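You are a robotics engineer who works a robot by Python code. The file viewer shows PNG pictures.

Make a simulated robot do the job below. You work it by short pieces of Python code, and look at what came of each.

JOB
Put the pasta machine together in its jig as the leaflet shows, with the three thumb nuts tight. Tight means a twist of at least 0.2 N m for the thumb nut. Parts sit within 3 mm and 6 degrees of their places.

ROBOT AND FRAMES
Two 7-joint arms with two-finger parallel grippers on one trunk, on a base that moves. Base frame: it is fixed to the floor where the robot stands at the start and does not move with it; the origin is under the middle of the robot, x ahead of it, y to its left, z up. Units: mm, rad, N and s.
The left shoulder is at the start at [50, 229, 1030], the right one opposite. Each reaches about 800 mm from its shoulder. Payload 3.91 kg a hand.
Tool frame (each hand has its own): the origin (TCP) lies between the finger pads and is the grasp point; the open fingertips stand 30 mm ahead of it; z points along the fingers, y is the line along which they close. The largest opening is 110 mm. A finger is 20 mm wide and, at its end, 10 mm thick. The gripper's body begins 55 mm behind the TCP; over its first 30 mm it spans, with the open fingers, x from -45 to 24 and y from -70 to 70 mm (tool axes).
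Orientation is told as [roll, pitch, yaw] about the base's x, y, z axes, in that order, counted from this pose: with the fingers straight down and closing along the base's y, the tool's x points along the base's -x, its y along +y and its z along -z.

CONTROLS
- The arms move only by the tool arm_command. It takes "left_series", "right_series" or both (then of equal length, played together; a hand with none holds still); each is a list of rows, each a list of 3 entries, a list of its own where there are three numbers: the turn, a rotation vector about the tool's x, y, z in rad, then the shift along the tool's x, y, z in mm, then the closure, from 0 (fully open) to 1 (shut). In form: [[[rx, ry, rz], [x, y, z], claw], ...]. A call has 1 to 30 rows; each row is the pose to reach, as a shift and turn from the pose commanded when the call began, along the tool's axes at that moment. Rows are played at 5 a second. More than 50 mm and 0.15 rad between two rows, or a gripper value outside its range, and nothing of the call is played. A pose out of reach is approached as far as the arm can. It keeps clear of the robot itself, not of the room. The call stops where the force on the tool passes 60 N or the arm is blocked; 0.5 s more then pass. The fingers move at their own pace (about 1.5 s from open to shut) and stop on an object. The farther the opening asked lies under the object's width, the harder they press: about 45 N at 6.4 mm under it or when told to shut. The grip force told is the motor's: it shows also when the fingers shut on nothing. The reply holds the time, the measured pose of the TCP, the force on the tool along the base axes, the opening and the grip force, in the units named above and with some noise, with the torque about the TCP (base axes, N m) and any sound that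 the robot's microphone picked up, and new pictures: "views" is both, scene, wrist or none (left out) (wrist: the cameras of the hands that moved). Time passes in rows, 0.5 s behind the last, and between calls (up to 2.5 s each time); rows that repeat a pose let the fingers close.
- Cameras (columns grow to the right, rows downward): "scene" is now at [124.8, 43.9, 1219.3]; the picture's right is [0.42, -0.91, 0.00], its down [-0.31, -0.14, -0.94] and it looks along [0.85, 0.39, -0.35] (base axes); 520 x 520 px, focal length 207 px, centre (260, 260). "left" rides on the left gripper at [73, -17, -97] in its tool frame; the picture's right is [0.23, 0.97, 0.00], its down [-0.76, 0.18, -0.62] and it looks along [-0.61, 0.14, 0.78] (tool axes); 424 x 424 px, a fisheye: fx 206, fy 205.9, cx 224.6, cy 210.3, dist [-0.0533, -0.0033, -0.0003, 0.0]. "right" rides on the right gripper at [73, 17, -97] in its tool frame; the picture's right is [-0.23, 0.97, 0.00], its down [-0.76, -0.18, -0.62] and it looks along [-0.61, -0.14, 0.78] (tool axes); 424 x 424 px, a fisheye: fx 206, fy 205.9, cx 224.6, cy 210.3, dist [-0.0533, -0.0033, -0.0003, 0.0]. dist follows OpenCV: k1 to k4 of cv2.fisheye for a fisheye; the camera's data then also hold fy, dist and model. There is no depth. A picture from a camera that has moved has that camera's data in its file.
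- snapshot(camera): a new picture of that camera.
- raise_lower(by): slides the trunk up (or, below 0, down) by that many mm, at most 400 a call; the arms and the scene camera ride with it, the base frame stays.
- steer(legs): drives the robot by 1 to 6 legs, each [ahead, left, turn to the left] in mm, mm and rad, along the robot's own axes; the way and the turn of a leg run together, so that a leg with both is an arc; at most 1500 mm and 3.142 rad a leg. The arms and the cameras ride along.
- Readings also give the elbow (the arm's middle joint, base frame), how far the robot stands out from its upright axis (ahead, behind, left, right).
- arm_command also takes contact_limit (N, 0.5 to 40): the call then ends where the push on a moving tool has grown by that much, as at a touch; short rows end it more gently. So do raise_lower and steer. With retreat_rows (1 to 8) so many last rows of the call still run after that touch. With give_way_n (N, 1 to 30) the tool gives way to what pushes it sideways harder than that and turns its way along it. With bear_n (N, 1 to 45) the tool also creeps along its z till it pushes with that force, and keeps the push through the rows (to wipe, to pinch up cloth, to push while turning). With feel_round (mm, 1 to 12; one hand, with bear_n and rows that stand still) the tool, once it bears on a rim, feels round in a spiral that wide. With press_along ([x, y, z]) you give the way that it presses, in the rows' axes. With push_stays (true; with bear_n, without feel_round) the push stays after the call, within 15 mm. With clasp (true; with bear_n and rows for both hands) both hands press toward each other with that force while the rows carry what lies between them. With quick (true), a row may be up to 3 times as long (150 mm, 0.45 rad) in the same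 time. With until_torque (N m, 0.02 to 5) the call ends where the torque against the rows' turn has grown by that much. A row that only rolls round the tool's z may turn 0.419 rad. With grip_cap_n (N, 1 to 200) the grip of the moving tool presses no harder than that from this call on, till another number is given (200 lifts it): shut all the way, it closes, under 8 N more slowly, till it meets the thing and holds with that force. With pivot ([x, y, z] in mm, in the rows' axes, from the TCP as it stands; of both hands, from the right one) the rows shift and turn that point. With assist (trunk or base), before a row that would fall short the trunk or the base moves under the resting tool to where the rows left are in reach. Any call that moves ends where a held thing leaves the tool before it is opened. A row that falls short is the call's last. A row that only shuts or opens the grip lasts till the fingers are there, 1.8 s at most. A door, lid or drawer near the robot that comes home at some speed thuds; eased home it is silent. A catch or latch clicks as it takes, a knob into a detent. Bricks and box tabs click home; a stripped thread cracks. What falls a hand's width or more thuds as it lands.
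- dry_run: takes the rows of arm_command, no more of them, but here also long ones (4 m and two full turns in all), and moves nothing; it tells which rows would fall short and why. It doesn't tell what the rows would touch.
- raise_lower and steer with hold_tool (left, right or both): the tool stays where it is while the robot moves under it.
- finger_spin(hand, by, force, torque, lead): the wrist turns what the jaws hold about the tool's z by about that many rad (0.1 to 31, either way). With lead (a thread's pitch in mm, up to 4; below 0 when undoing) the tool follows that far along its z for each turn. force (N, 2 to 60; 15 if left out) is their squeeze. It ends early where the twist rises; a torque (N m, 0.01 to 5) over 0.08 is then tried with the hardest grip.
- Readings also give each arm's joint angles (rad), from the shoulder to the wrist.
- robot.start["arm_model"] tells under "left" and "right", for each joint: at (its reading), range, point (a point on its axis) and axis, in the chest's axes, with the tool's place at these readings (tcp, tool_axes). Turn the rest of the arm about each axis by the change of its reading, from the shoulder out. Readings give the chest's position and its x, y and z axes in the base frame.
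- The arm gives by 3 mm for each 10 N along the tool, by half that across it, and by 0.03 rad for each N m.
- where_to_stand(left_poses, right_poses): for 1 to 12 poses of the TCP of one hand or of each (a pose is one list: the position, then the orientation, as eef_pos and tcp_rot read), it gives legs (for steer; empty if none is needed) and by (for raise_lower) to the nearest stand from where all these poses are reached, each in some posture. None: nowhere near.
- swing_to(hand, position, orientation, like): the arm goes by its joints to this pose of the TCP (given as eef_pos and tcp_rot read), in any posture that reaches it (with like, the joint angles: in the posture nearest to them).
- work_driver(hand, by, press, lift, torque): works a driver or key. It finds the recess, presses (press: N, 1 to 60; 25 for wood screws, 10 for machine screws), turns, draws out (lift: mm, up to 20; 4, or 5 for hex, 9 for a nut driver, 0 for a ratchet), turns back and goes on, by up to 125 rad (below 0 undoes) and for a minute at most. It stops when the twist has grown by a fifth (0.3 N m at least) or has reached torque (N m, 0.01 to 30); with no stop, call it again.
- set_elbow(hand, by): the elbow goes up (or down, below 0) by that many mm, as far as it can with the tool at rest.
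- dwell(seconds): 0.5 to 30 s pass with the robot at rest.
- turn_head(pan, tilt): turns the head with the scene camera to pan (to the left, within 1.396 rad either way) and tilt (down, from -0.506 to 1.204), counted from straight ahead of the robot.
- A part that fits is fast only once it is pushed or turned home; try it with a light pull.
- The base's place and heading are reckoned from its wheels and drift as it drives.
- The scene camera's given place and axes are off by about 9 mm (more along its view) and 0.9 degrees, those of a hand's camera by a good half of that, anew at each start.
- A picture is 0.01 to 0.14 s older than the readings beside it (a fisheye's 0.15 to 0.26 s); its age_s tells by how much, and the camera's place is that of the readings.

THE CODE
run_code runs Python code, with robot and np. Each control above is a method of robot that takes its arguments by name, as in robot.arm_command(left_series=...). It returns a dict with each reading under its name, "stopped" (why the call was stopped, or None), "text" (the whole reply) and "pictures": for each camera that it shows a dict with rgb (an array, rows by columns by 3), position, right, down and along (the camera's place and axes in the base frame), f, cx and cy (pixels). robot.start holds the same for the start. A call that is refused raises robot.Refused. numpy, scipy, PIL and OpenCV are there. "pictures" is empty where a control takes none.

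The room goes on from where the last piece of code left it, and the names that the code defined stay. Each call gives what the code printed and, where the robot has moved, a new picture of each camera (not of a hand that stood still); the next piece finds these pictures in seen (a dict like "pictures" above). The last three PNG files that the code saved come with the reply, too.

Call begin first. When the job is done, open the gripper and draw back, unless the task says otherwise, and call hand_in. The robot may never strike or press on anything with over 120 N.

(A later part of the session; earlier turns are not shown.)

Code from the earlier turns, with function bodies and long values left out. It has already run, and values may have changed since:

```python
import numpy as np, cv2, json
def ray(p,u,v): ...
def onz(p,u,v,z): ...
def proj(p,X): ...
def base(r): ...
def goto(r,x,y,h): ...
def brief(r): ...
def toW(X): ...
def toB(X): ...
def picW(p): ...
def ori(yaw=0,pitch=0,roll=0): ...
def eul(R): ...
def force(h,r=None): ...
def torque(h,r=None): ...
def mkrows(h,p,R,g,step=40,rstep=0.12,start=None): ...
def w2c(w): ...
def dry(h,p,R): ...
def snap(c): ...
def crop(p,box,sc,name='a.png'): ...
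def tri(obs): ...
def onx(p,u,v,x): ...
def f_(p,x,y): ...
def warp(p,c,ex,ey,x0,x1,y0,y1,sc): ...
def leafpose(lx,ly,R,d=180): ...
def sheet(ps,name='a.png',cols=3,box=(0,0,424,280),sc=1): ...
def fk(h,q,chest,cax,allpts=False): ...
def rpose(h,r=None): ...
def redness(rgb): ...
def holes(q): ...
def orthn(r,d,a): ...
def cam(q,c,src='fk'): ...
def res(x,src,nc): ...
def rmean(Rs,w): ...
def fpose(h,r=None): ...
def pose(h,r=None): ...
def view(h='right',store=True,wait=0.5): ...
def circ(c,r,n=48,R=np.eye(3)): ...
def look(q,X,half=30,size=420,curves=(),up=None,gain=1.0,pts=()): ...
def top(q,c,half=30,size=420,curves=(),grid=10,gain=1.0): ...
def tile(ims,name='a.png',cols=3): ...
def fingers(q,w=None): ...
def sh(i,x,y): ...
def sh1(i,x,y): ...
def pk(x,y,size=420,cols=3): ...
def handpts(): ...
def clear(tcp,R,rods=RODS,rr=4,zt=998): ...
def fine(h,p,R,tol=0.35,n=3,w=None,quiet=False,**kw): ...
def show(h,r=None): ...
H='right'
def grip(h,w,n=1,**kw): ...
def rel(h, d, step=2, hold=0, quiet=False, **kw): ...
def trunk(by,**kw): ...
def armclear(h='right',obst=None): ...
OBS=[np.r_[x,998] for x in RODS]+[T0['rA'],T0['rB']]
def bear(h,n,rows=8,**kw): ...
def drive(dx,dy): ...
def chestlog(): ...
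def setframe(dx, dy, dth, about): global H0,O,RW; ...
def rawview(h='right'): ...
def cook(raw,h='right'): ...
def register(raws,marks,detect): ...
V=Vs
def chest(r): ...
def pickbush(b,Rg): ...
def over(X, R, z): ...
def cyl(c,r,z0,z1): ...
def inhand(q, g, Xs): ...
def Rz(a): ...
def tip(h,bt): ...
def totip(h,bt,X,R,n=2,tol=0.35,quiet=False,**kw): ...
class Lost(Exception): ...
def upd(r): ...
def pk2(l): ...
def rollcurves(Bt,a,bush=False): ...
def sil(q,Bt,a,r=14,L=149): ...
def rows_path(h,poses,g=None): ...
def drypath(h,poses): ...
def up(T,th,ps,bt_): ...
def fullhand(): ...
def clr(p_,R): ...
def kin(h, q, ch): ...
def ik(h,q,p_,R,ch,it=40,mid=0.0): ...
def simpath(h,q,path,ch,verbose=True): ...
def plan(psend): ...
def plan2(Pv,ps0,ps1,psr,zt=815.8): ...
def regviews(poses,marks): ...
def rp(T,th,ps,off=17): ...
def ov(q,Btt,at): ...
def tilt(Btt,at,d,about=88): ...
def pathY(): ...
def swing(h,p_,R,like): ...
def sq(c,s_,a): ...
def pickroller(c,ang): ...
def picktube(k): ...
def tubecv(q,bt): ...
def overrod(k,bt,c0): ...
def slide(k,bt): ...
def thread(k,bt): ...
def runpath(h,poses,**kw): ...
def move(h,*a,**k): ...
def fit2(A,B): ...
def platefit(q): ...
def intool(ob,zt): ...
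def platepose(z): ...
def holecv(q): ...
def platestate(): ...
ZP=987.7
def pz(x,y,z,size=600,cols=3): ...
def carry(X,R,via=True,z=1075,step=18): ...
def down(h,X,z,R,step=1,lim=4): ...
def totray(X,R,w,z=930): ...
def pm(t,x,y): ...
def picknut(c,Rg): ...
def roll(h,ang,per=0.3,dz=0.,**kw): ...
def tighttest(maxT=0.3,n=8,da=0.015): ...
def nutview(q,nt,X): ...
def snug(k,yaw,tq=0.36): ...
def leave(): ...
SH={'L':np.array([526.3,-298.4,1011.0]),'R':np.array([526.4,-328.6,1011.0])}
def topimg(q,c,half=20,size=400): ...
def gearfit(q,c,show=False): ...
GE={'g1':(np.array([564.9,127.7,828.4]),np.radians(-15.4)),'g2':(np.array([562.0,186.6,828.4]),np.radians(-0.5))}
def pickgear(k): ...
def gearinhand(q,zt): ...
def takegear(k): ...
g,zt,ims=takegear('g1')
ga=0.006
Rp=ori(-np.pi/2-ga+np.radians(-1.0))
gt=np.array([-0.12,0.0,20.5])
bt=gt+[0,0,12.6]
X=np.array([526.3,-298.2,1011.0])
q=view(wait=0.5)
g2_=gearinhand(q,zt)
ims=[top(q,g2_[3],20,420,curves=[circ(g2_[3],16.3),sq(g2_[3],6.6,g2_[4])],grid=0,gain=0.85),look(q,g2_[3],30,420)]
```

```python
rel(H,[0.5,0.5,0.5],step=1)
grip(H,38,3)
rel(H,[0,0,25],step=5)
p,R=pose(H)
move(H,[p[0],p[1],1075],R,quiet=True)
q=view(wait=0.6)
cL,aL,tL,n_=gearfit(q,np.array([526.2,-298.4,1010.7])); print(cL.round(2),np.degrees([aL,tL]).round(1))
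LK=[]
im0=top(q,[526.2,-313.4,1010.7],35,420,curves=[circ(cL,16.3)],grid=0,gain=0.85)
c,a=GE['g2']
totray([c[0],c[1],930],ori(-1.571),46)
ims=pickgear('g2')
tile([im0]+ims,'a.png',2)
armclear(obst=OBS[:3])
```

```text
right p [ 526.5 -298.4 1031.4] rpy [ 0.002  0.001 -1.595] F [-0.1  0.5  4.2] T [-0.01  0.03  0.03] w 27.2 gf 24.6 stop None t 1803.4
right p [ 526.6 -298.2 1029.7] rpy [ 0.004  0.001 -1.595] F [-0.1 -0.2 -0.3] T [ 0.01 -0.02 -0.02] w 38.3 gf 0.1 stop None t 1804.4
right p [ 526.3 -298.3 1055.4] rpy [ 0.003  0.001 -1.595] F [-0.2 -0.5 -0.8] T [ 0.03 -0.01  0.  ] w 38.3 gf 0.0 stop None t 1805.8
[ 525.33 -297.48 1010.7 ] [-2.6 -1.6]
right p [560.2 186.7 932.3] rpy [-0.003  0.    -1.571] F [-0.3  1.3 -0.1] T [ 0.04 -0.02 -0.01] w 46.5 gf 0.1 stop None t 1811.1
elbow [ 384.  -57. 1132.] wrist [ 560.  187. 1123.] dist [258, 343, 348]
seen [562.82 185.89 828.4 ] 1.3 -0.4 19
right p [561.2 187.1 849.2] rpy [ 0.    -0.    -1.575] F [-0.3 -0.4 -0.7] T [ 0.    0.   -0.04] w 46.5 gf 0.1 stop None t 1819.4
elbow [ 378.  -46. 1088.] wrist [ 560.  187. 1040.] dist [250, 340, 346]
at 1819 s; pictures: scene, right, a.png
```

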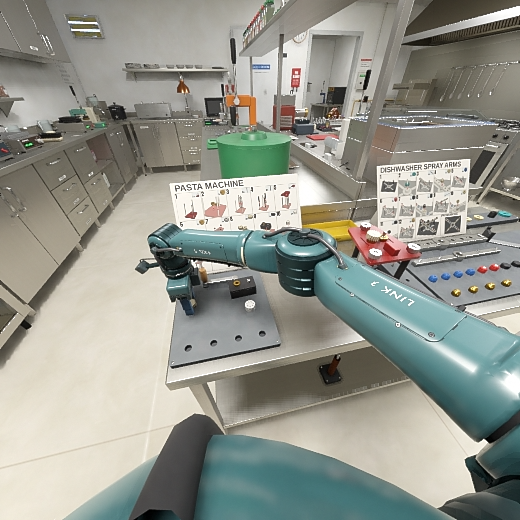

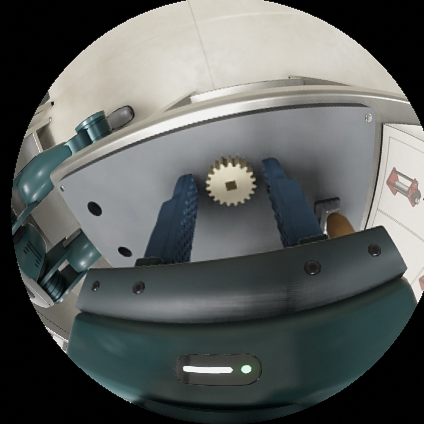

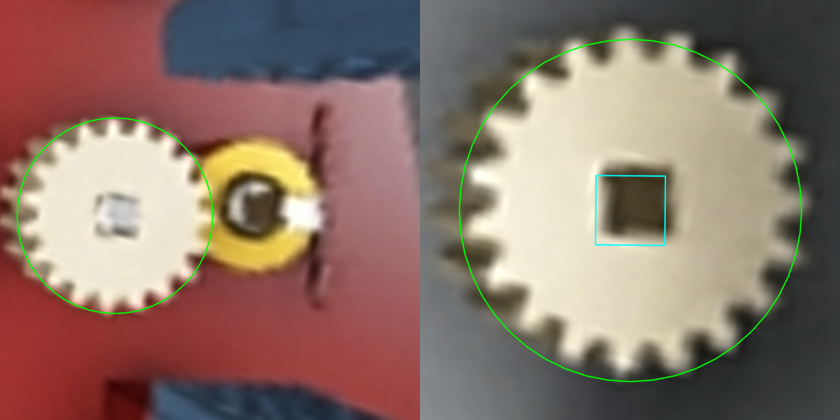

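```python
g,zt,ims=takegear('g2')
X=SH['R']
Rp=ori(-np.pi/2-g[2]+np.radians(0.7))
carry(X,Rp,z=1075)
move(H,[X[0],X[1]-25,1058],Rp,step=8)
q=view(wait=1.0)
g2_=gearinhand(q,zt); print(*[np.round(v,3) for v in g2_[:3]])
cL,aL,tL,n_=gearfit(q,np.array([526.2,-298.4,1010.7])); print(cL.round(2),np.degrees([aL,tL]).round(1))
ims+=[top(q,g2_[3],20,420,curves=[circ(g2_[3],16.3),sq(g2_[3],6.6,g2_[4])],grid=0,gain=0.85),top(q,X,12,420,curves=[sq(X,5.6,0)],grid=0,gain=0.85)]
tile(ims,'a.png',2)
```

```text
before [-0.346  0.852 20.759] 0.005 -0.002
right p [561.7 186.7 849.2] rpy [ 0.001 -0.001 -1.577] F [-0.4  0.   0.9] T [-0.01 -0.03 -0.01] w 27.4 gf 27.1 stop None t 1821.6
gripped [-0.251 -0.149 20.767] 0.006 0.0
right p [561.8 186.2 888.7] rpy [ 0.    -0.001 -1.578] F [ 0.1 -0.7 -0.2] T [ 0.03 -0.03 -0.02] w 27.4 gf 26.8 stop None t 1824.3
lifted [-0.25  -0.048 20.768] 0.008 0.005
right p [ 525.9 -328.9 1076. ] rpy [ 0.004 -0.006 -1.568] F [ 0.1  1.1 -0.2] T [-0.01  0.02  0.03] w 27.4 gf 26.7 stop None t 1832.8
right p [ 527.2 -353.3 1057.7] rpy [-0.002  0.004 -1.559] F [ 0.5  0.4 -0.1] T [ 0.04 -0.01  0.02] w 27.4 gf 26.9 stop None t 1834.0
[-0.227 -0.126 20.767] 0.017 0.0
[ 525.63 -297.93 1010.7 ] [ 0.4 -1.4]
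at 1835 s; pictures: scene, right, a.png
```

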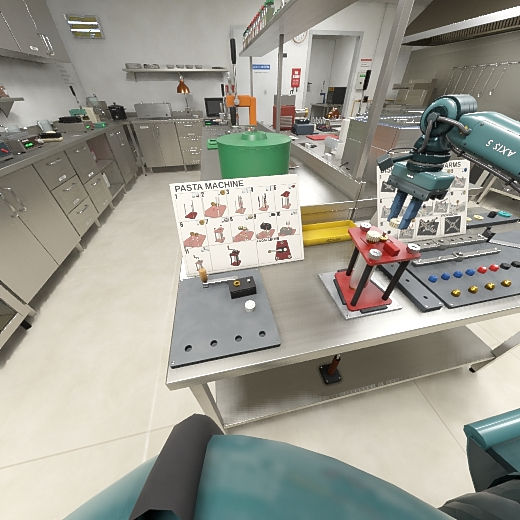

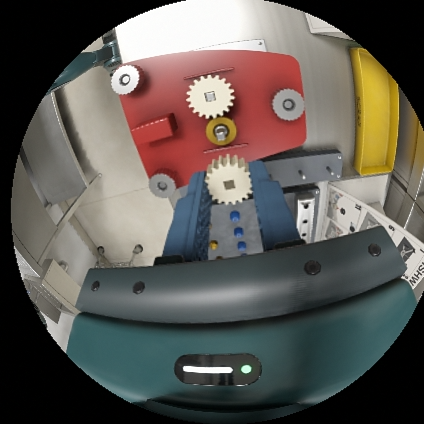

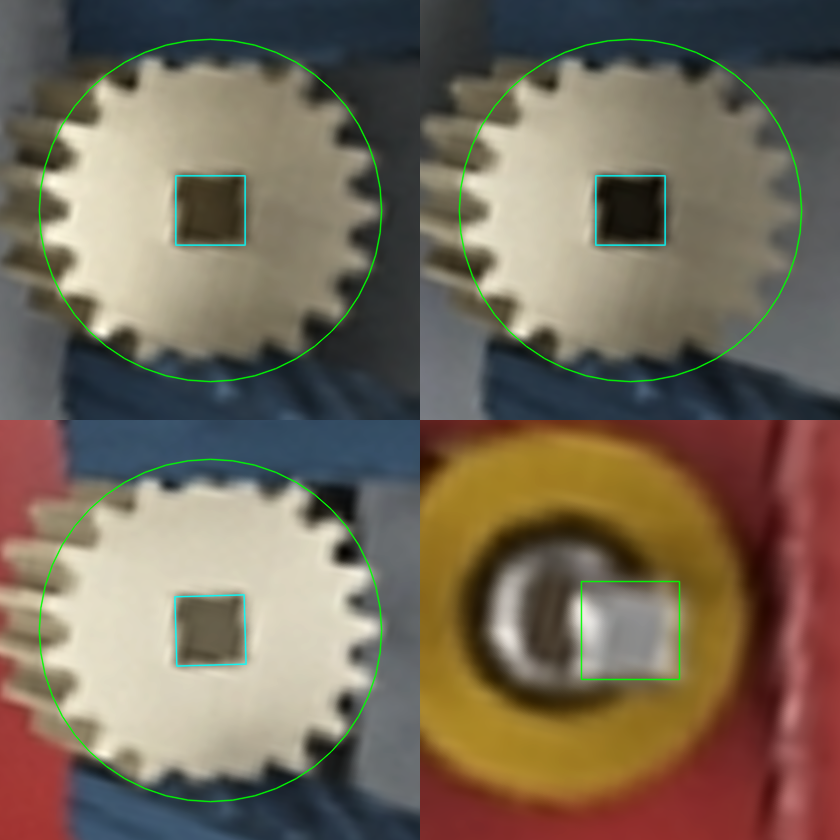

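```python
gt=np.array([-0.25,-0.05,20.8]); bt=gt+[0,0,12.6]
X=np.array([526.2,-328.7,1011.0])
move(H,[X[0],X[1],1056],Rp,step=8,quiet=True)
totip(H,bt,X+[0,0,3.5],Rp,n=4,tol=0.25,step=3)
r=rel(H,[0,0,-8],step=1,contact_limit=3)
print(tip(H,bt))
if not r['stopped']:
    r=rel(H,[0,0,-11],step=1,contact_limit=3)
    print(tip(H,bt))
```

```text
right p [ 525.9 -328.4 1046.9] rpy [ 0.004 -0.    -1.569] F [ 0.8 -0.7 -0.2] T [ 0.02 -0.02  0.  ] w 27.4 gf 27.2 stop None t 1839.6
   tip [ 526.02 -328.65 1013.5 ]
right p [ 525.8 -328.6 1039.5] rpy [ 0.005  0.    -1.569] F [ 0.8 -0.5  0.4] T [-0.02  0.01  0.  ] w 27.4 gf 26.5 stop None t 1841.4
[ 525.92485227 -328.82323873 1006.06069756]
right p [ 526.  -328.2 1029.6] rpy [ 0.006 -0.001 -1.568] F [ 0.4 -0.9  2.7] T [-0.02 -0.02  0.  ] w 27.4 gf 27.1 stop None t 1843.8
[ 526.1179578  -328.49414287  996.19640757]
at 1844 s; pictures: scene, right
```

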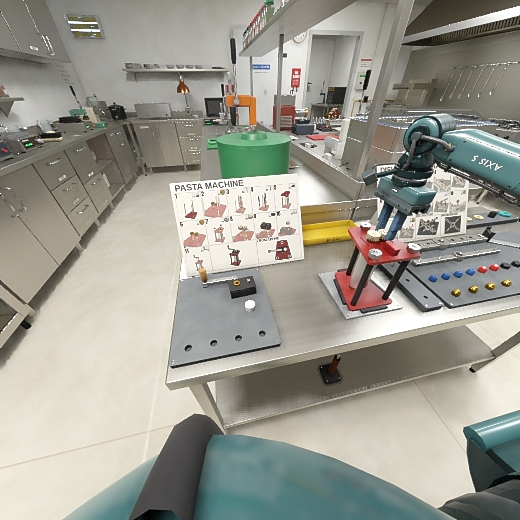

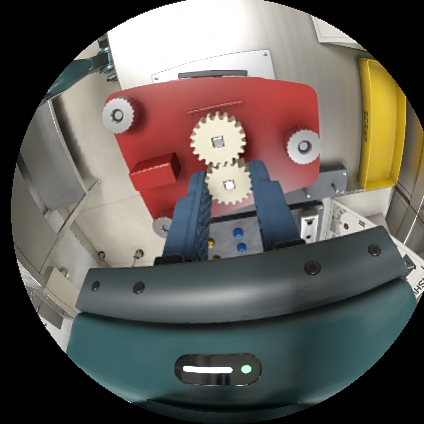

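```python
grip(H,38,3)
rel(H,[0,0,25],step=5)
LK=[];ims=[];QQ=[]
Xc=np.array([526.2,-313.5,1010.5])
move(H,[526,-328,1065],Rp,quiet=True)
Rv=ori(-1.571); move(H,over(Xc,Rv,1056),Rv); q=view(wait=0.8); QQ.append(q)
ims.append(top(q,Xc,40,560,curves=[],grid=0,gain=0.85))
for k in 'LR':
    c_,a_,t_,n_=gearfit(q,np.r_[SH[k][:2],1010.5]); print(k,c_.round(2),np.degrees([a_,t_]).round(1))
move(H,[526,-328,1070],ori(-1.571),quiet=True)
Rv=ori(-3.1); move(H,[560,-313,1070],Rv,rstep=0.14,quiet=True)
move(H,[590,-305,1052],Rv); q=view(wait=0.8); QQ.append(q)
ims.append(look(q,Xc,45,560,curves=[circ(np.r_[SH[k][:2],1010.5],16.3) for k in 'LR'],gain=0.85))
for k in 'LR':
    c_,a_,t_,n_=gearfit(q,np.r_[SH[k][:2],1010.5]); print(k,c_.round(2),np.degrees([a_,t_]).round(1))
tile(ims,'a.png',2)
```

```text
right p [ 525.9 -328.4 1028.5] rpy [ 0.005  0.    -1.568] F [ 0.3 -1.   0.3] T [-0.03 -0.   -0.04] w 38.3 gf 0.0 stop None t 1844.8
right p [ 527.  -328.4 1053.6] rpy [ 0.006  0.002 -1.569] F [0.3 0.4 0.1] T [ 0.02 -0.01  0.01] w 38.3 gf 0.1 stop None t 1846.1
right p [ 515.2 -382.6 1056.9] rpy [ 0.006 -0.004 -1.569] F [ 0.8 -0.3 -0.1] T [-0.02 -0.01  0.  ] w 38.3 gf 0.1 stop None t 1847.8
L [ 525.45 -298.55 1010.5 ] [ 0.  -1.5]
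R [ 525.85 -328.85 1010.5 ] [0. 0.]
right p [ 589.1 -304.4 1052. ] rpy [ 0.001 -0.005 -3.098] F [ 0.5 -0.4  0.4] T [-0.03  0.01  0.03] w 38.3 gf 0.1 stop None t 1852.8
L [ 525.07 -297.21 1010.5 ] [ 3.6 -1.5]
R [ 525.41 -327.7  1010.5 ] [1.1 0.2]
at 1854 s; pictures: scene, right, a.png
```

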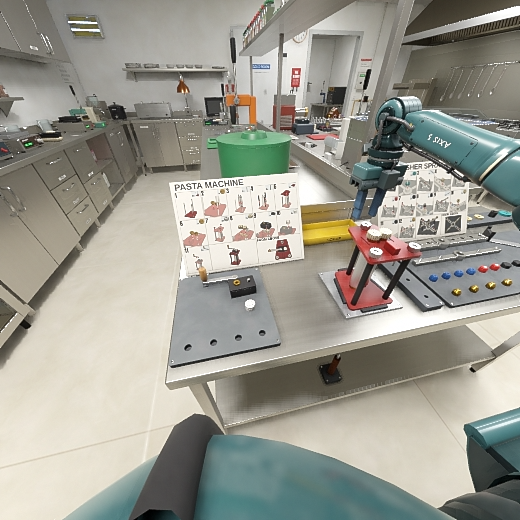

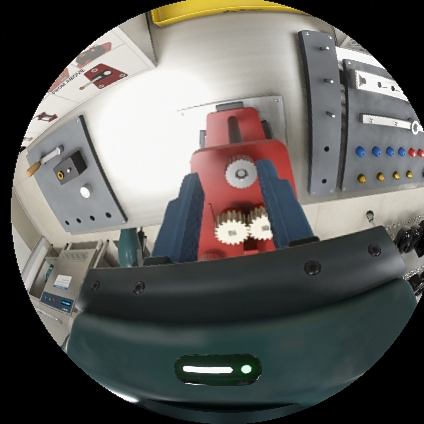

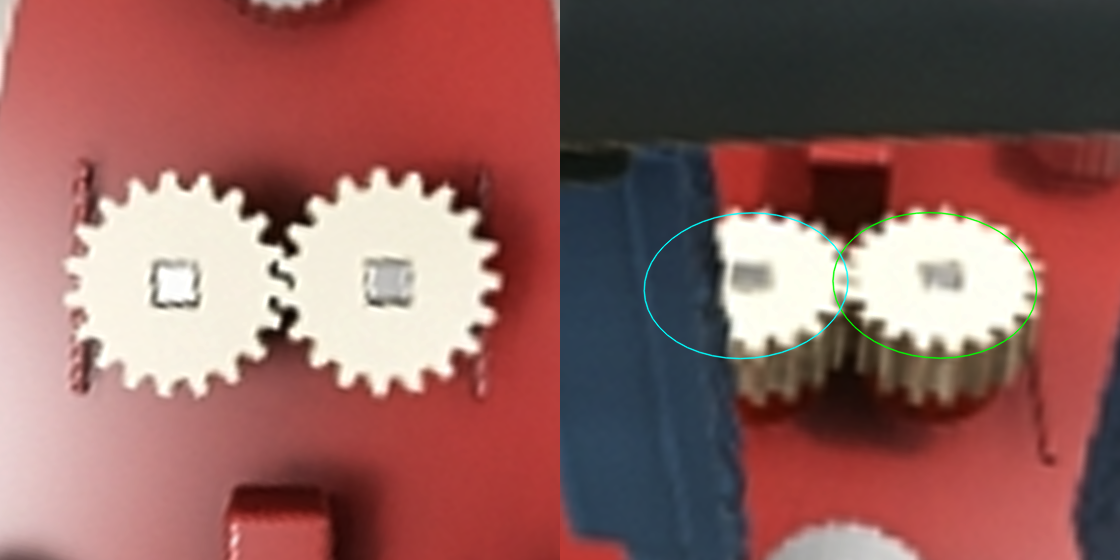

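```python
LK=[];ims=[];QR=[]
move(H,[560,-313,1070],ori(-3.1),quiet=True)
move(H,[560,-313,1070],ori(-1.571),rstep=0.14,quiet=True)
Rv=ori(-1.571)
for Xv in ([526,-272,990],[526,-355,990]):
    move(H,over(np.array(Xv,float),Rv,1058),Rv); q=view(wait=0.8); QR.append(q)
    ims.append(top(q,[526,-313.5,990],50,700,curves=[],grid=10,gain=1.0))
tile(ims,'a.png',2)
```

```text
right p [ 513.6 -339.7 1056.8] rpy [ 0.001  0.003 -1.572] F [0.3 0.5 0.6] T [0.01 0.01 0.02] w 38.3 gf 0.1 stop None t 1857.6
right p [ 514.4 -421.9 1056.8] rpy [-0.002  0.004 -1.572] F [0.4 0.5 0.8] T [-0.03 -0.    0.02] w 38.3 gf 0.0 stop None t 1859.4
at 1860 s; pictures: scene, right, a.png
```

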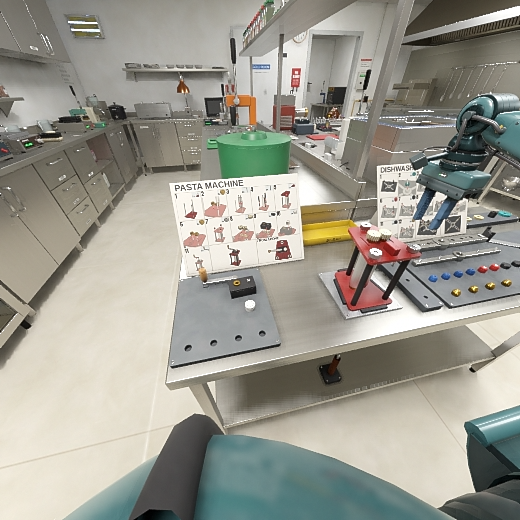

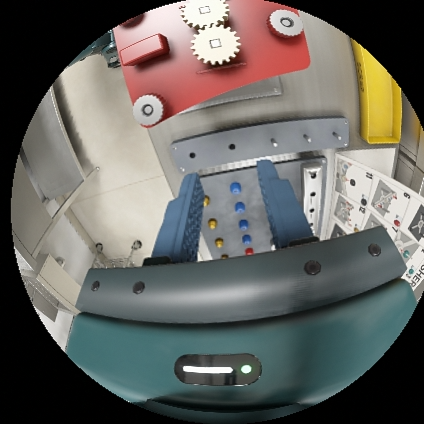

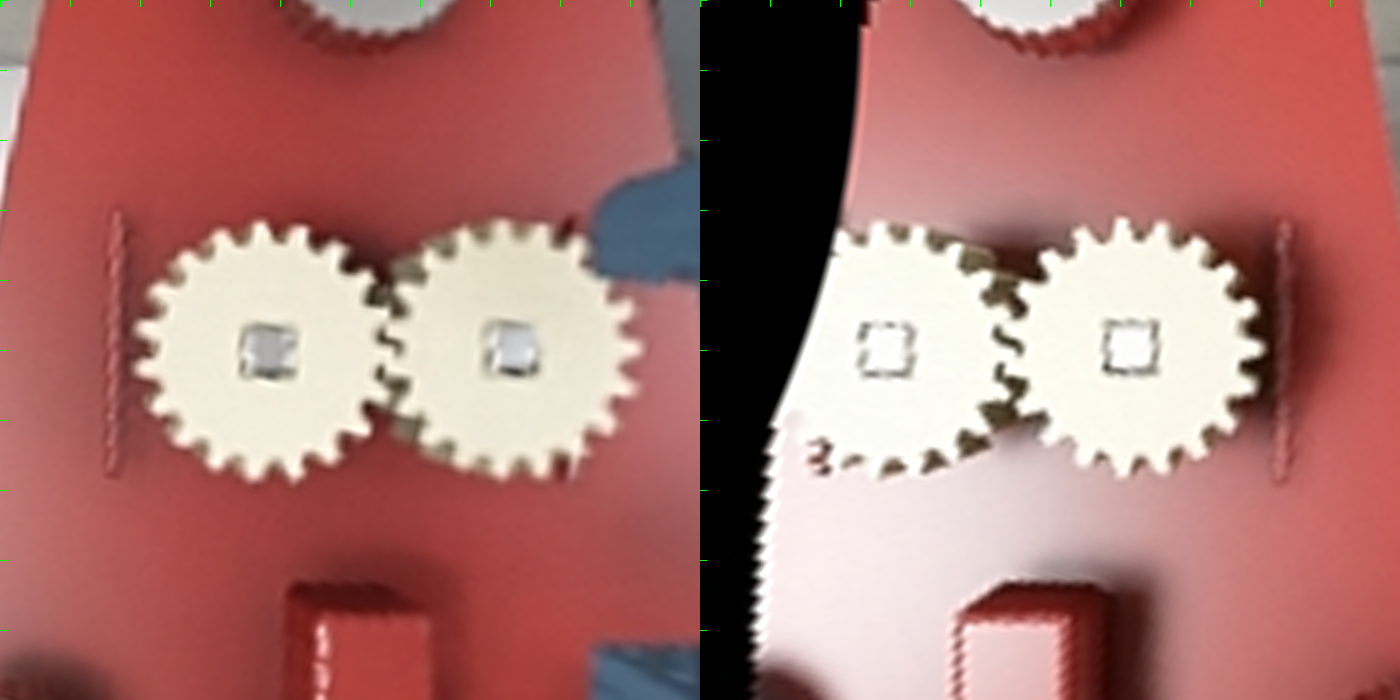

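```python
p,R=pose(H)
move(H,[p[0],p[1],1080],R,quiet=True)
totray([500,40,930],ori(-1.571),38)
Rv=ori(-3.1)
move(H,[518,44,930],Rv,rstep=0.14)
armclear(obst=OBS[:3])
QC=[]
for Xv,z in (([585,34,848],885),([518,24,833],880),([635,95,830],905)):
    move(H,over(np.array(Xv,float),Rv,z),Rv,step=15); QC.append(view(wait=0.8))
    armclear(obst=OBS[:3])
LK=[]
ims=[top(QC[0],[585,34,848.5],50,700,grid=10,gain=1.8),top(QC[1],[518,24,833.6],25,700,grid=10,gain=0.8),top(QC[2],[635,95,830.7],70,700,grid=10,gain=1.0),look(QC[1],[585,34,840],55,700,gain=1.8)]
tile(ims,'a.png',2)
```

```text
right p [499.5  38.8 929.2] rpy [ 0.    -0.001 -1.573] F [ 0.1 -0.2  0.7] T [-0.03  0.01  0.01] w 38.3 gf 0.1 stop None t 1864.7
elbow [ 377. -235. 1131.] wrist [ 499.   39. 1120.] dist [161, 204, 254]
right p [518.7  44.  930.4] rpy [ 0.005  0.001 -3.096] F [0.4 0.5 0.7] T [ 0.01 -0.01 -0.02] w 38.3 gf 0.1 stop None t 1867.3
elbow [ 381. -223. 1128.] wrist [ 518.   45. 1121.] dist [160, 209, 253]
right p [515.9  42.9 884. ] rpy [-0.003  0.002 -3.102] F [-0.6 -1.5 -0.2] T [ 0.01  0.02 -0.01] w 38.3 gf 0.0 stop None t 1868.6
elbow [ 380. -224. 1110.] wrist [ 515.   42. 1075.] dist [144, 197, 244]
right p [450.3  34.4 879.9] rpy [-0.003  0.004 -3.101] F [ 0.6 -0.1 -0.2] T [-0.03  0.01 -0.02] w 38.3 gf 0.0 stop None t 1870.8
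elbow [ 369. -254. 1107.] wrist [ 449.   34. 1070.] dist [142, 181, 243]
right p [566.4 103.1 905.2] rpy [ 0.005 -0.004 -3.102] F [ 0.4  0.6 -0.3] T [0.02 0.01 0.  ] w 38.3 gf 0.1 stop None t 1873.9
elbow [ 394. -142. 1116.] wrist [ 566.  104. 1096.] dist [183, 260, 278]
at 1875 s; pictures: scene, right, a.png
```

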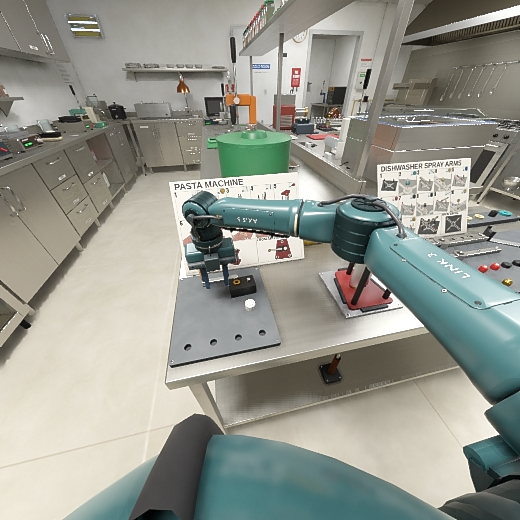

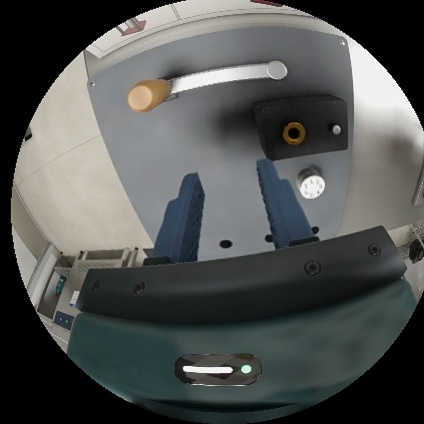

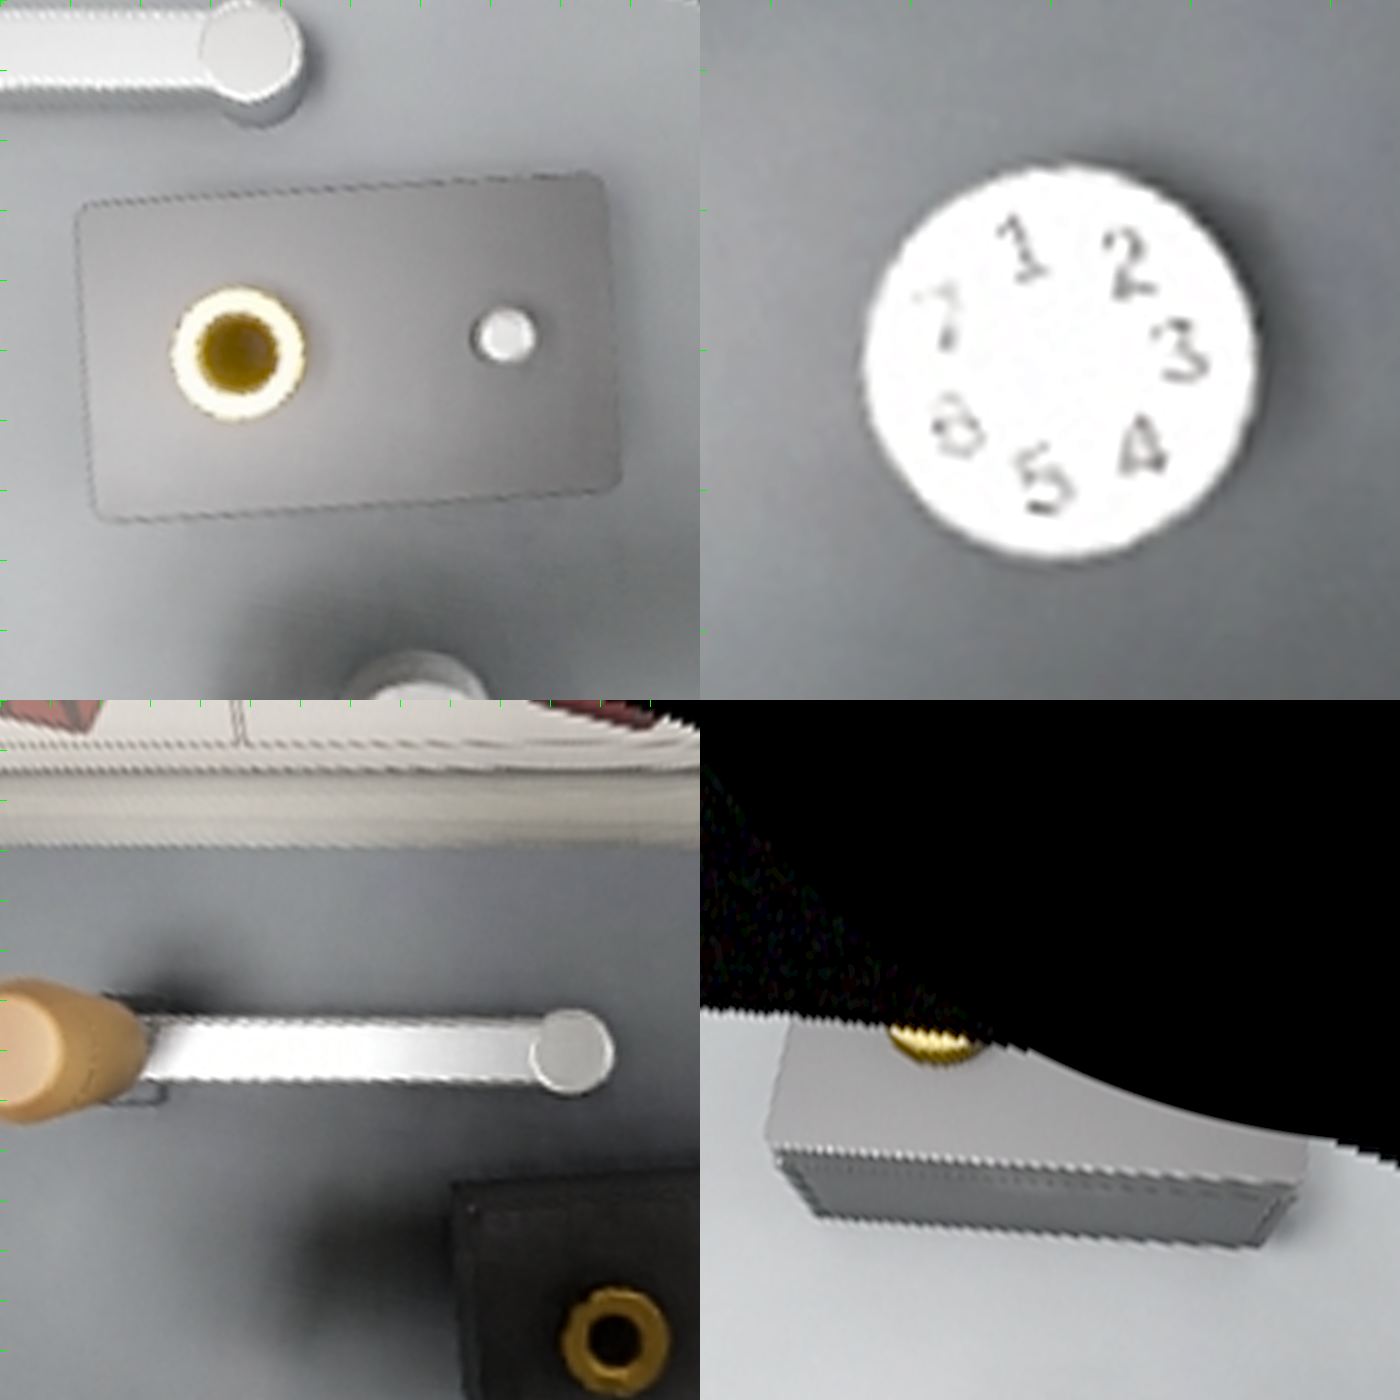

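```python
def rect(c,lx,ly,a):
    P=np.array([[1,1],[1,-1],[-1,-1],[-1,1],[1,1]])*[lx/2,ly/2]
    P=np.vstack([np.linspace(P[i],P[i+1],12) for i in range(4)])
    return np.c_[P@np.array([[np.cos(a),np.sin(a)],[-np.sin(a),np.cos(a)]])+np.array(c[:2]),np.full(len(P),c[2])]
CV=np.array([585.3,34.0,848.5]); av=np.radians(3.9)
Rg=ori(-np.pi+av)
p,R=pose(H)
move(H,[p[0],p[1],925],R,quiet=True)
move(H,[CV[0],CV[1],925],Rg,w=92,quiet=True)
fine(H,[CV[0],CV[1],895],Rg,step=10)
q=view(wait=0.8)
LK=[]
ims=[top(q,CV,50,600,curves=[rect(CV,45.5,75.5,av)],grid=10,gain=1.8)]
r=fine(H,[CV[0],CV[1],858],Rg,step=4,contact_limit=4,tol=0.4)
q=view(wait=0.8)
ims.append(top(q,CV,50,600,curves=[rect(CV,45.5,75.5,av)],grid=10,gain=1.8))
tile(ims,'a.png',2)
armclear(obst=OBS[:3])
```

```text
right p [585.5  34.4 895.8] rpy [ 0.006 -0.    -3.072] F [ 0.5 -0.1 -0.2] T [0.03 0.02 0.  ] w 92.0 gf 0.0 stop None t 1879.0
right p [585.   34.1 857.7] rpy [ 0.005 -0.001 -3.074] F [-0.2 -0.9 -0.7] T [ 0.01 -0.01 -0.01] w 92.0 gf 0.0 stop None t 1884.5
elbow [ 387. -187. 1092.] wrist [ 584.   35. 1048.] dist [143, 214, 244]
at 1885 s; pictures: scene, right, a.png
```

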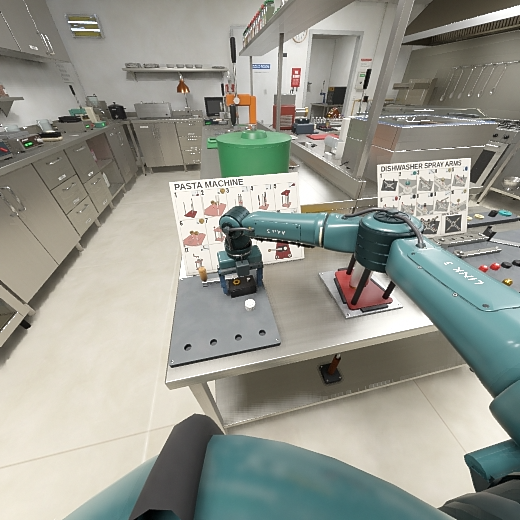

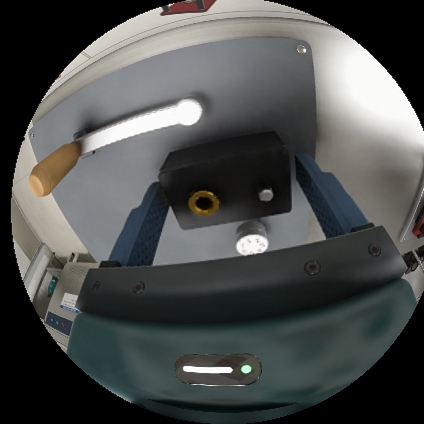

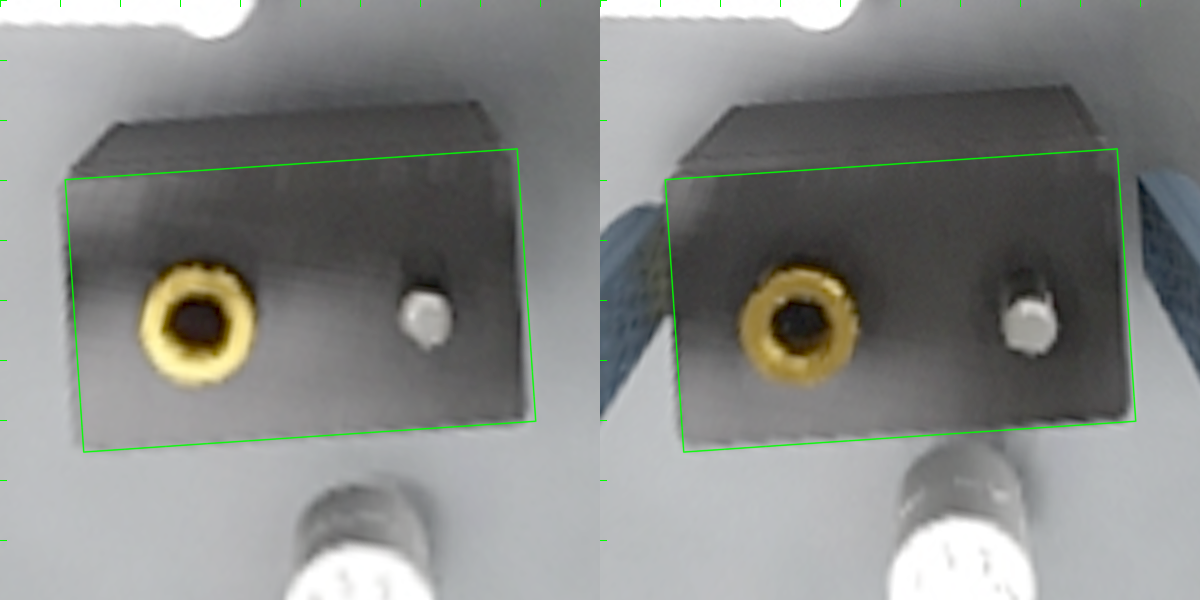

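```python
qa=V[-1]
grip(H,0,3,grip_cap_n=32)
qb=view(wait=0.6)
rel(H,[0,0,50],step=5)
qc=view(wait=0.8)
def coverview(q,ct,gain=1.8,H_=32):
    yaw=np.arctan2(-q['R'][1,0],-q['R'][0,0])+np.pi
    def tw(P): return q['tcp']+P@q['R'].T
    P=rect([ct[0],ct[1],ct[2]],45.5,75.5,0)
    Pb=P+[0,0,H_]
    c=tw(np.array(ct))
    return look(q,c+[0,0,-10],55,600,curves=[tw(P),tw(Pb)],gain=gain)
ct=np.array([0.4,0,857.7-847.8])
LK=[]
ims=[coverview(qb,ct),coverview(qc,ct)]
tile(ims,'a.png',2)
```

```text
right p [584.6  34.3 857.5] rpy [ 0.005 -0.001 -3.074] F [-0.7 -0.2  0. ] T [ 0.04 -0.   -0.01] w 74.9 gf 25.8 stop None t 1886.9
right p [584.2  35.2 909.3] rpy [ 0.004 -0.002 -3.073] F [-0.1 -0.  -0.3] T [ 0.   -0.01 -0.01] w 74.9 gf 26.1 stop None t 1889.9
at 1891 s; pictures: scene, right, a.png
```

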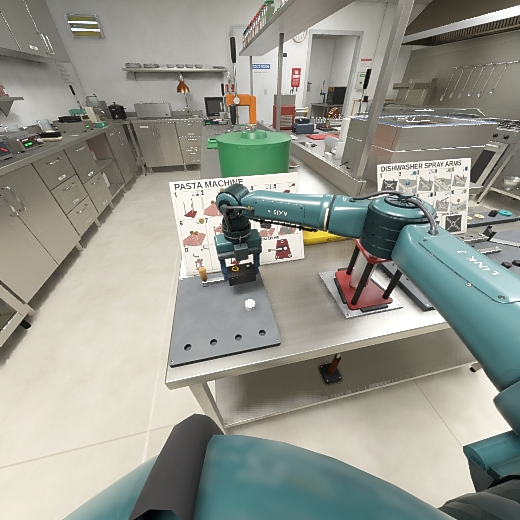

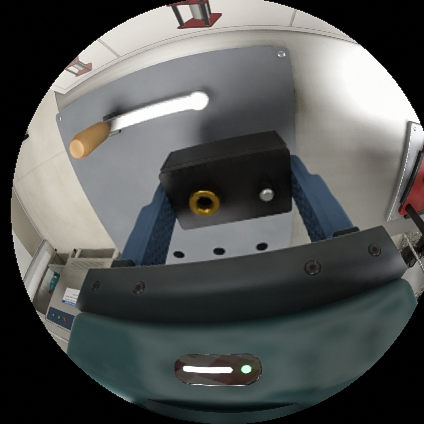

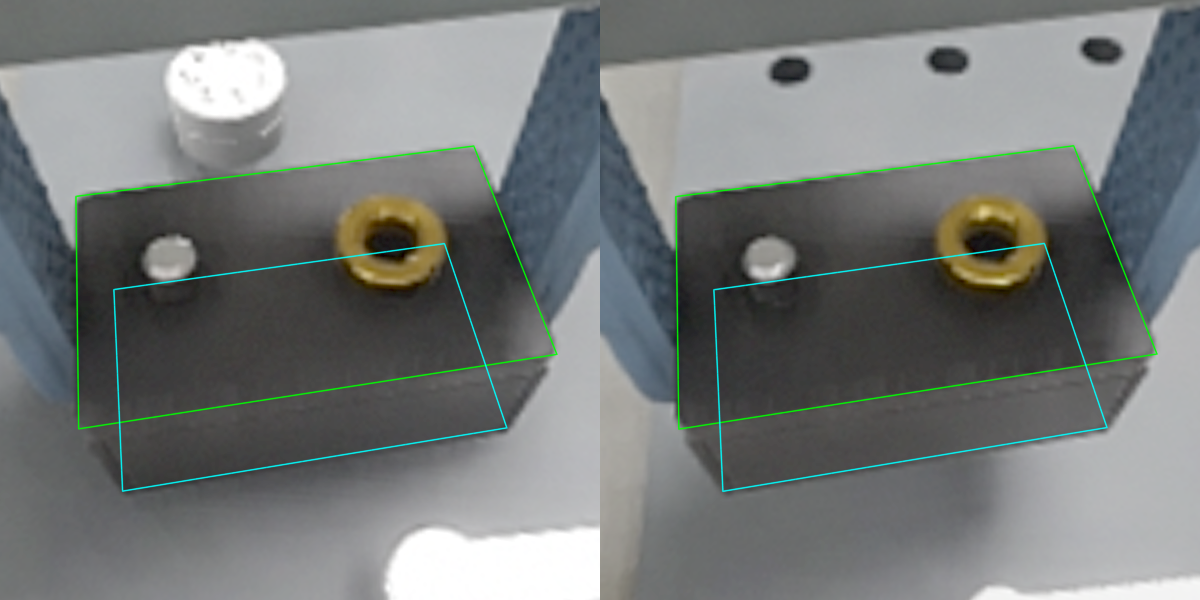

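```python
CM=np.array([526.0,-313.5,ZP]); am=np.radians(-0.7)
Rp=ori(-np.pi+am)
carry(CM,Rp,z=1088)
bt=ct+[0,0,32.0]
totip(H,bt,CM+[0,0,32],Rp,n=3,step=5)
q=view(wait=0.8)
LK=[]
ims=[coverview(q,ct),look(q,CM+[20,0,10],60,600,curves=[rect(CM,45.5,75.5,am),circ([579.2,-314.2,1002.7],12.7)],gain=1.2)]
tile(ims,'a.png',2)
```

```text
right p [ 525.2 -312.4 1087.7] rpy [ 0.002 -0.003  3.127] F [ 0.5 -0.3 -0.6] T [ 0.01 -0.01  0.  ] w 74.9 gf 26.2 stop None t 1896.9
right p [ 525.6 -313.5 1062.1] rpy [ 0.001 -0.001  3.127] F [ 0.6 -0.9  0.7] T [ 0.01 -0.01 -0.04] w 74.9 gf 26.6 stop None t 1898.3
   tip [ 525.92 -313.55 1020.17]
at 1899 s; pictures: scene, right, a.png
```

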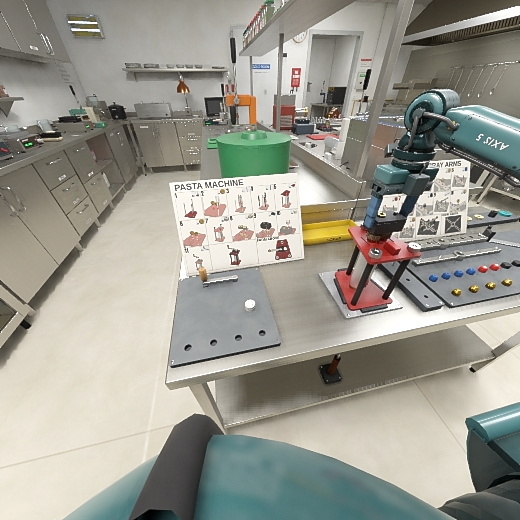

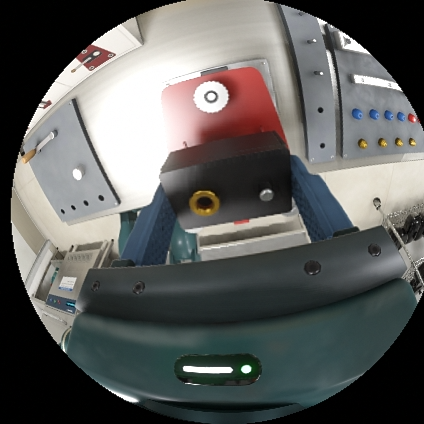

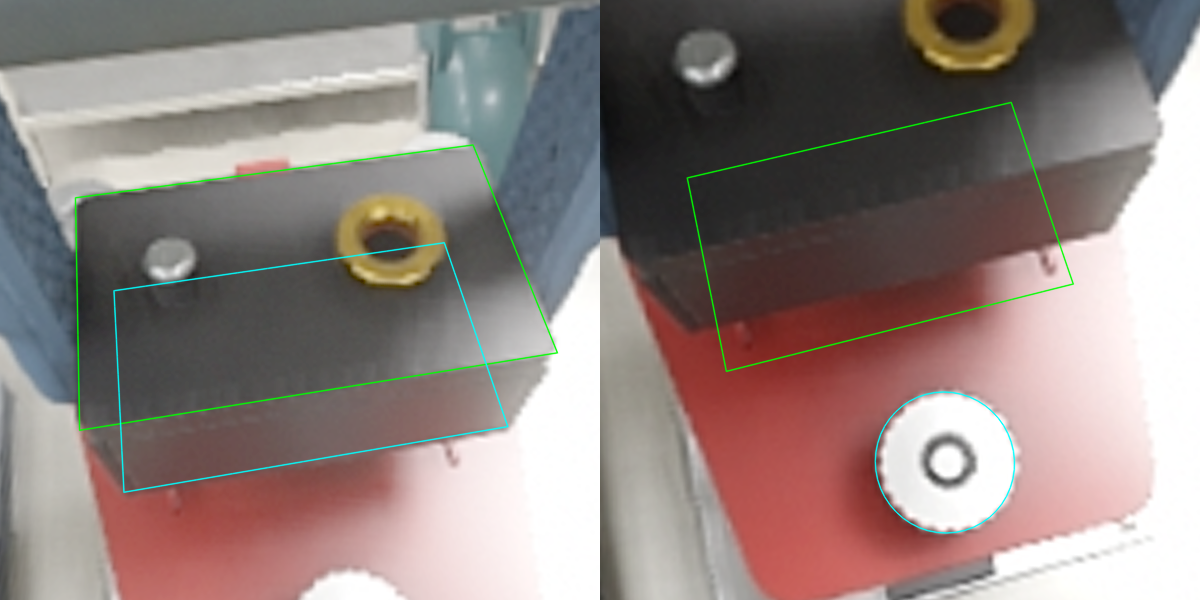

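```python
r=rel(H,[0,0,-22],step=2,contact_limit=3)
print(tip(H,bt))
if not r['stopped']:
    totip(H,bt,CM+[0,0.2,8],Rp,n=3,step=2,tol=0.3,contact_limit=3)
    r=rel(H,[0,0,-11],step=1,contact_limit=3)
    print(tip(H,bt))
q=view(wait=0.6)
LK=[]
ims=[coverview(q,ct),look(q,CM+[20,0,10],60,600,curves=[rect(CM,45.5,75.5,am),circ([579.2,-314.2,1002.7],12.7)],gain=1.2)]
tile(ims,'a.png',2)
```

```text
right p [ 526.  -313.8 1040.6] rpy [0.001 0.    3.126] F [-0.2  0.5 -0.8] T [-0.02  0.01  0.01] w 74.9 gf 26.6 stop None t 1901.6
[ 526.44133227 -313.839734    998.71276704]
right p [ 525.3 -313.5 1038.1] rpy [ 0.    -0.001  3.127] F [ 0.9 -1.  -0.9] T [-0.   -0.05 -0.04] w 74.9 gf 26.4 stop None t 1904.3
   tip [ 525.69 -313.54  996.19]
right p [ 526.1 -312.9 1032.1] rpy [ 0.003 -0.001  3.127] F [-0.5 -0.2 -0.1] T [-0.01  0.04  0.02] w 74.9 gf 26.0 stop stopped in row 10 (right hand): the force on the tool changed by as much as was asked; the commanded pose now lies on the row's line, as far along as the tool got t 1906.8
    ["stopped in row 10 (right hand): the force on the tool changed by as much as was asked; the commanded pose now lies on the row's line, as far along as the tool got"]
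[ 526.4712407  -312.99151681  990.20606921]
at 1907 s; pictures: scene, right, a.png
```

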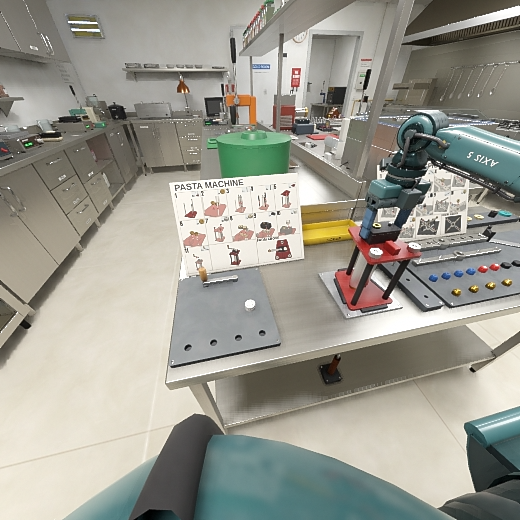

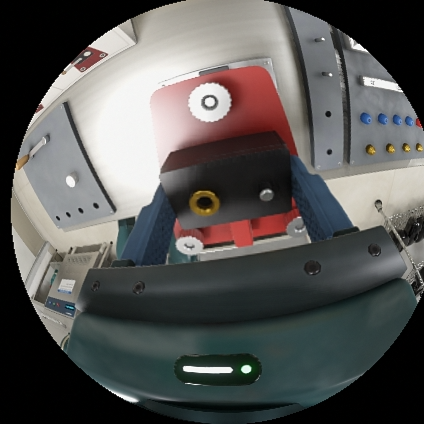

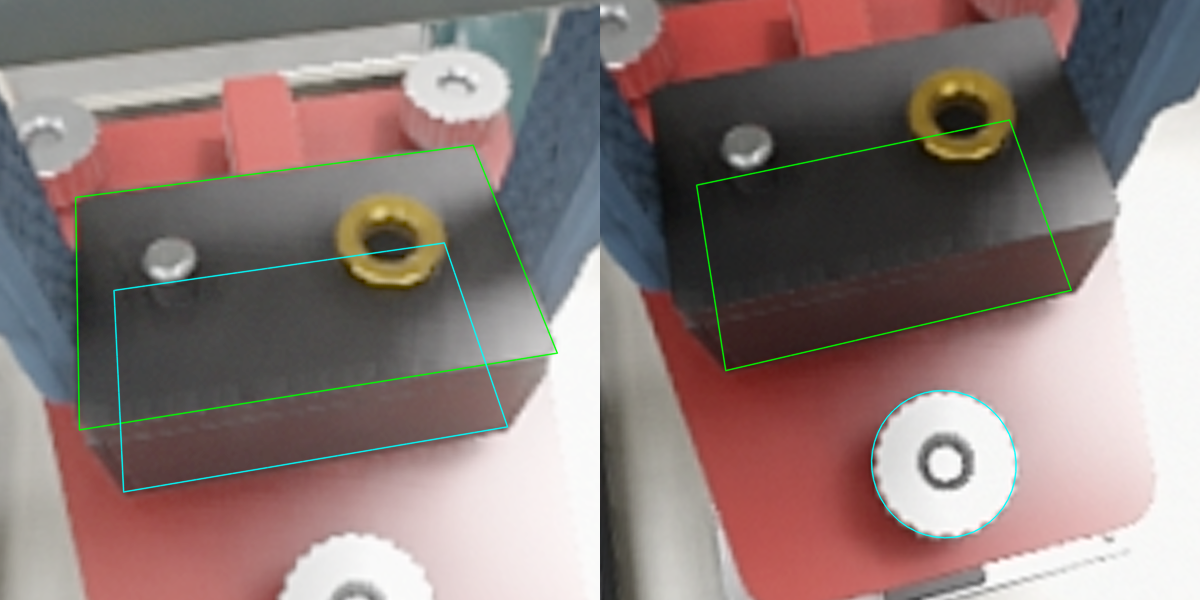

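```python
for N in (5,10):
    r=bear(H,N,6); print(N,tip(H,bt))
print(r['text'][-300:])
```

```text
right p [ 526.1 -312.6 1032.2] rpy [ 0.004 -0.001  3.126] F [-0.8 -0.   4.1] T [-0.08  0.06  0.01] w 74.9 gf 26.0 stop None t 1908.7
5 [ 526.43442665 -312.8005456   990.32347867]
right p [ 526.6 -312.8 1032.1] rpy [0.005 0.001 3.127] F [-0.   0.1  9. ] T [-0.1   0.2  -0.02] w 74.9 gf 26.6 stop None t 1910.1
10 [ 527.03883257 -312.98518224  990.1762223 ]
travel left (down, up): [-351.0, 152.0]
robot x, y, heading: [1113.0, 20.2, 2.209]
stands out: [594.0, 295.0, 585.0, 549.0]
chest position: [1112.5, 17.7, 1131.2]
chest axes: [[-0.5985, 0.8011, 0.0007], [-0.8011, -0.5985, -0.0005], [0.0, -0.0009, 1.0]]
head pan, tilt: [-0.201, 0.698]
stops so far: 1
at 1910 s; pictures: scene
```

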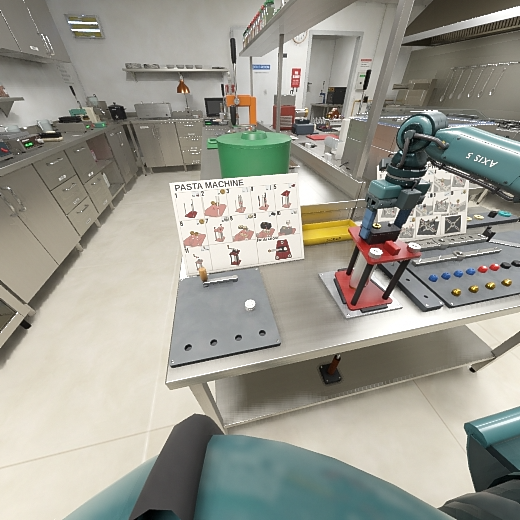

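```python
rel(H,[0,0,5],step=2.5)
totip(H,bt,[525.1,-313.4,992.5],Rp,n=3,step=2,tol=0.25,contact_limit=3)
r=rel(H,[0,0,-7],step=0.7,contact_limit=3)
print(tip(H,bt))
r=bear(H,6,6); print(tip(H,bt))
```

```text
right p [ 525.5 -313.1 1032.1] rpy [0.001 0.004 3.127] F [ 1.5 -0.8  2.9] T [-0.08 -0.    0.05] w 74.9 gf 26.2 stop None t 1910.8
right p [ 525.2 -312.8 1034.6] rpy [-0.003 -0.     3.128] F [ 1.   0.6 -0.4] T [ 0.01 -0.01  0.02] w 74.9 gf 25.8 stop None t 1913.4
   tip [ 525.64 -312.73  992.7 ]
right p [ 525.8 -313.5 1032.2] rpy [-0.003  0.001  3.127] F [ 0.3 -0.8  0. ] T [-0.02  0.02  0.  ] w 74.9 gf 26.3 stop stopped in row 8 (right hand): the force on the tool changed by as much as was asked; the commanded pose now lies on the row's line, as far along as the tool got t 1915.6
    ["stopped in row 8 (right hand): the force on the tool changed by as much as was asked; the commanded pose now lies on the row's line, as far along as the tool got"]
[ 526.20613018 -313.42275165  990.31785521]
right p [ 526.  -313.1 1031.9] rpy [0.003 0.001 3.129] F [ 0.9 -0.2  5.7] T [-0.22  0.08  0.02] w 74.9 gf 26.1 stop None t 1916.9
[ 526.46713378 -313.2448933   989.96450472]
at 1917 s; pictures: scene
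```

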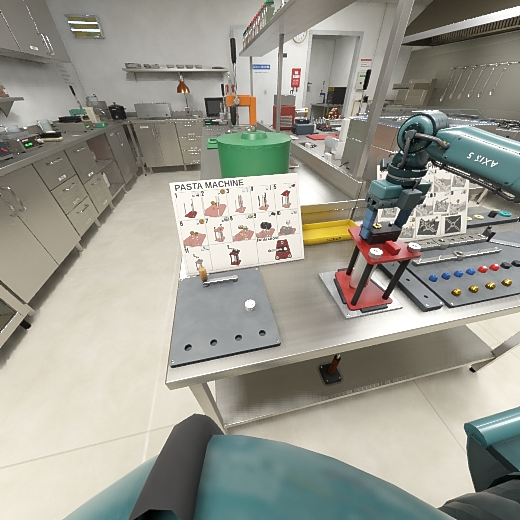

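```python
def slide(dW,N=3,n=8,hold=3,**kw):
    p,R=pose(H)
    d=R.T@np.array(dW,float)
    rows=[[[0,0,0],[float(d[0]*(i+1)/n),float(d[1]*(i+1)/n),0.0],1.0] for i in range(n)]
    rows+= [rows[-1]]*hold
    r=robot.arm_command(right_series=rows,bear_n=N,**kw); upd(r); show(H,r)
    return r
r=slide([-1.5,-1.0,0],N=4); print(tip(H,bt))
```

```text
right p [ 524.2 -314.2 1031.5] rpy [-0.009  0.001  3.129] F [0.8 0.5 3.6] T [ 0.14  0.02 -0.01] w 74.9 gf 26.5 stop None t 1919.3
[ 524.63460349 -313.81029329  989.60155159]
at 1919 s; pictures: scene
```

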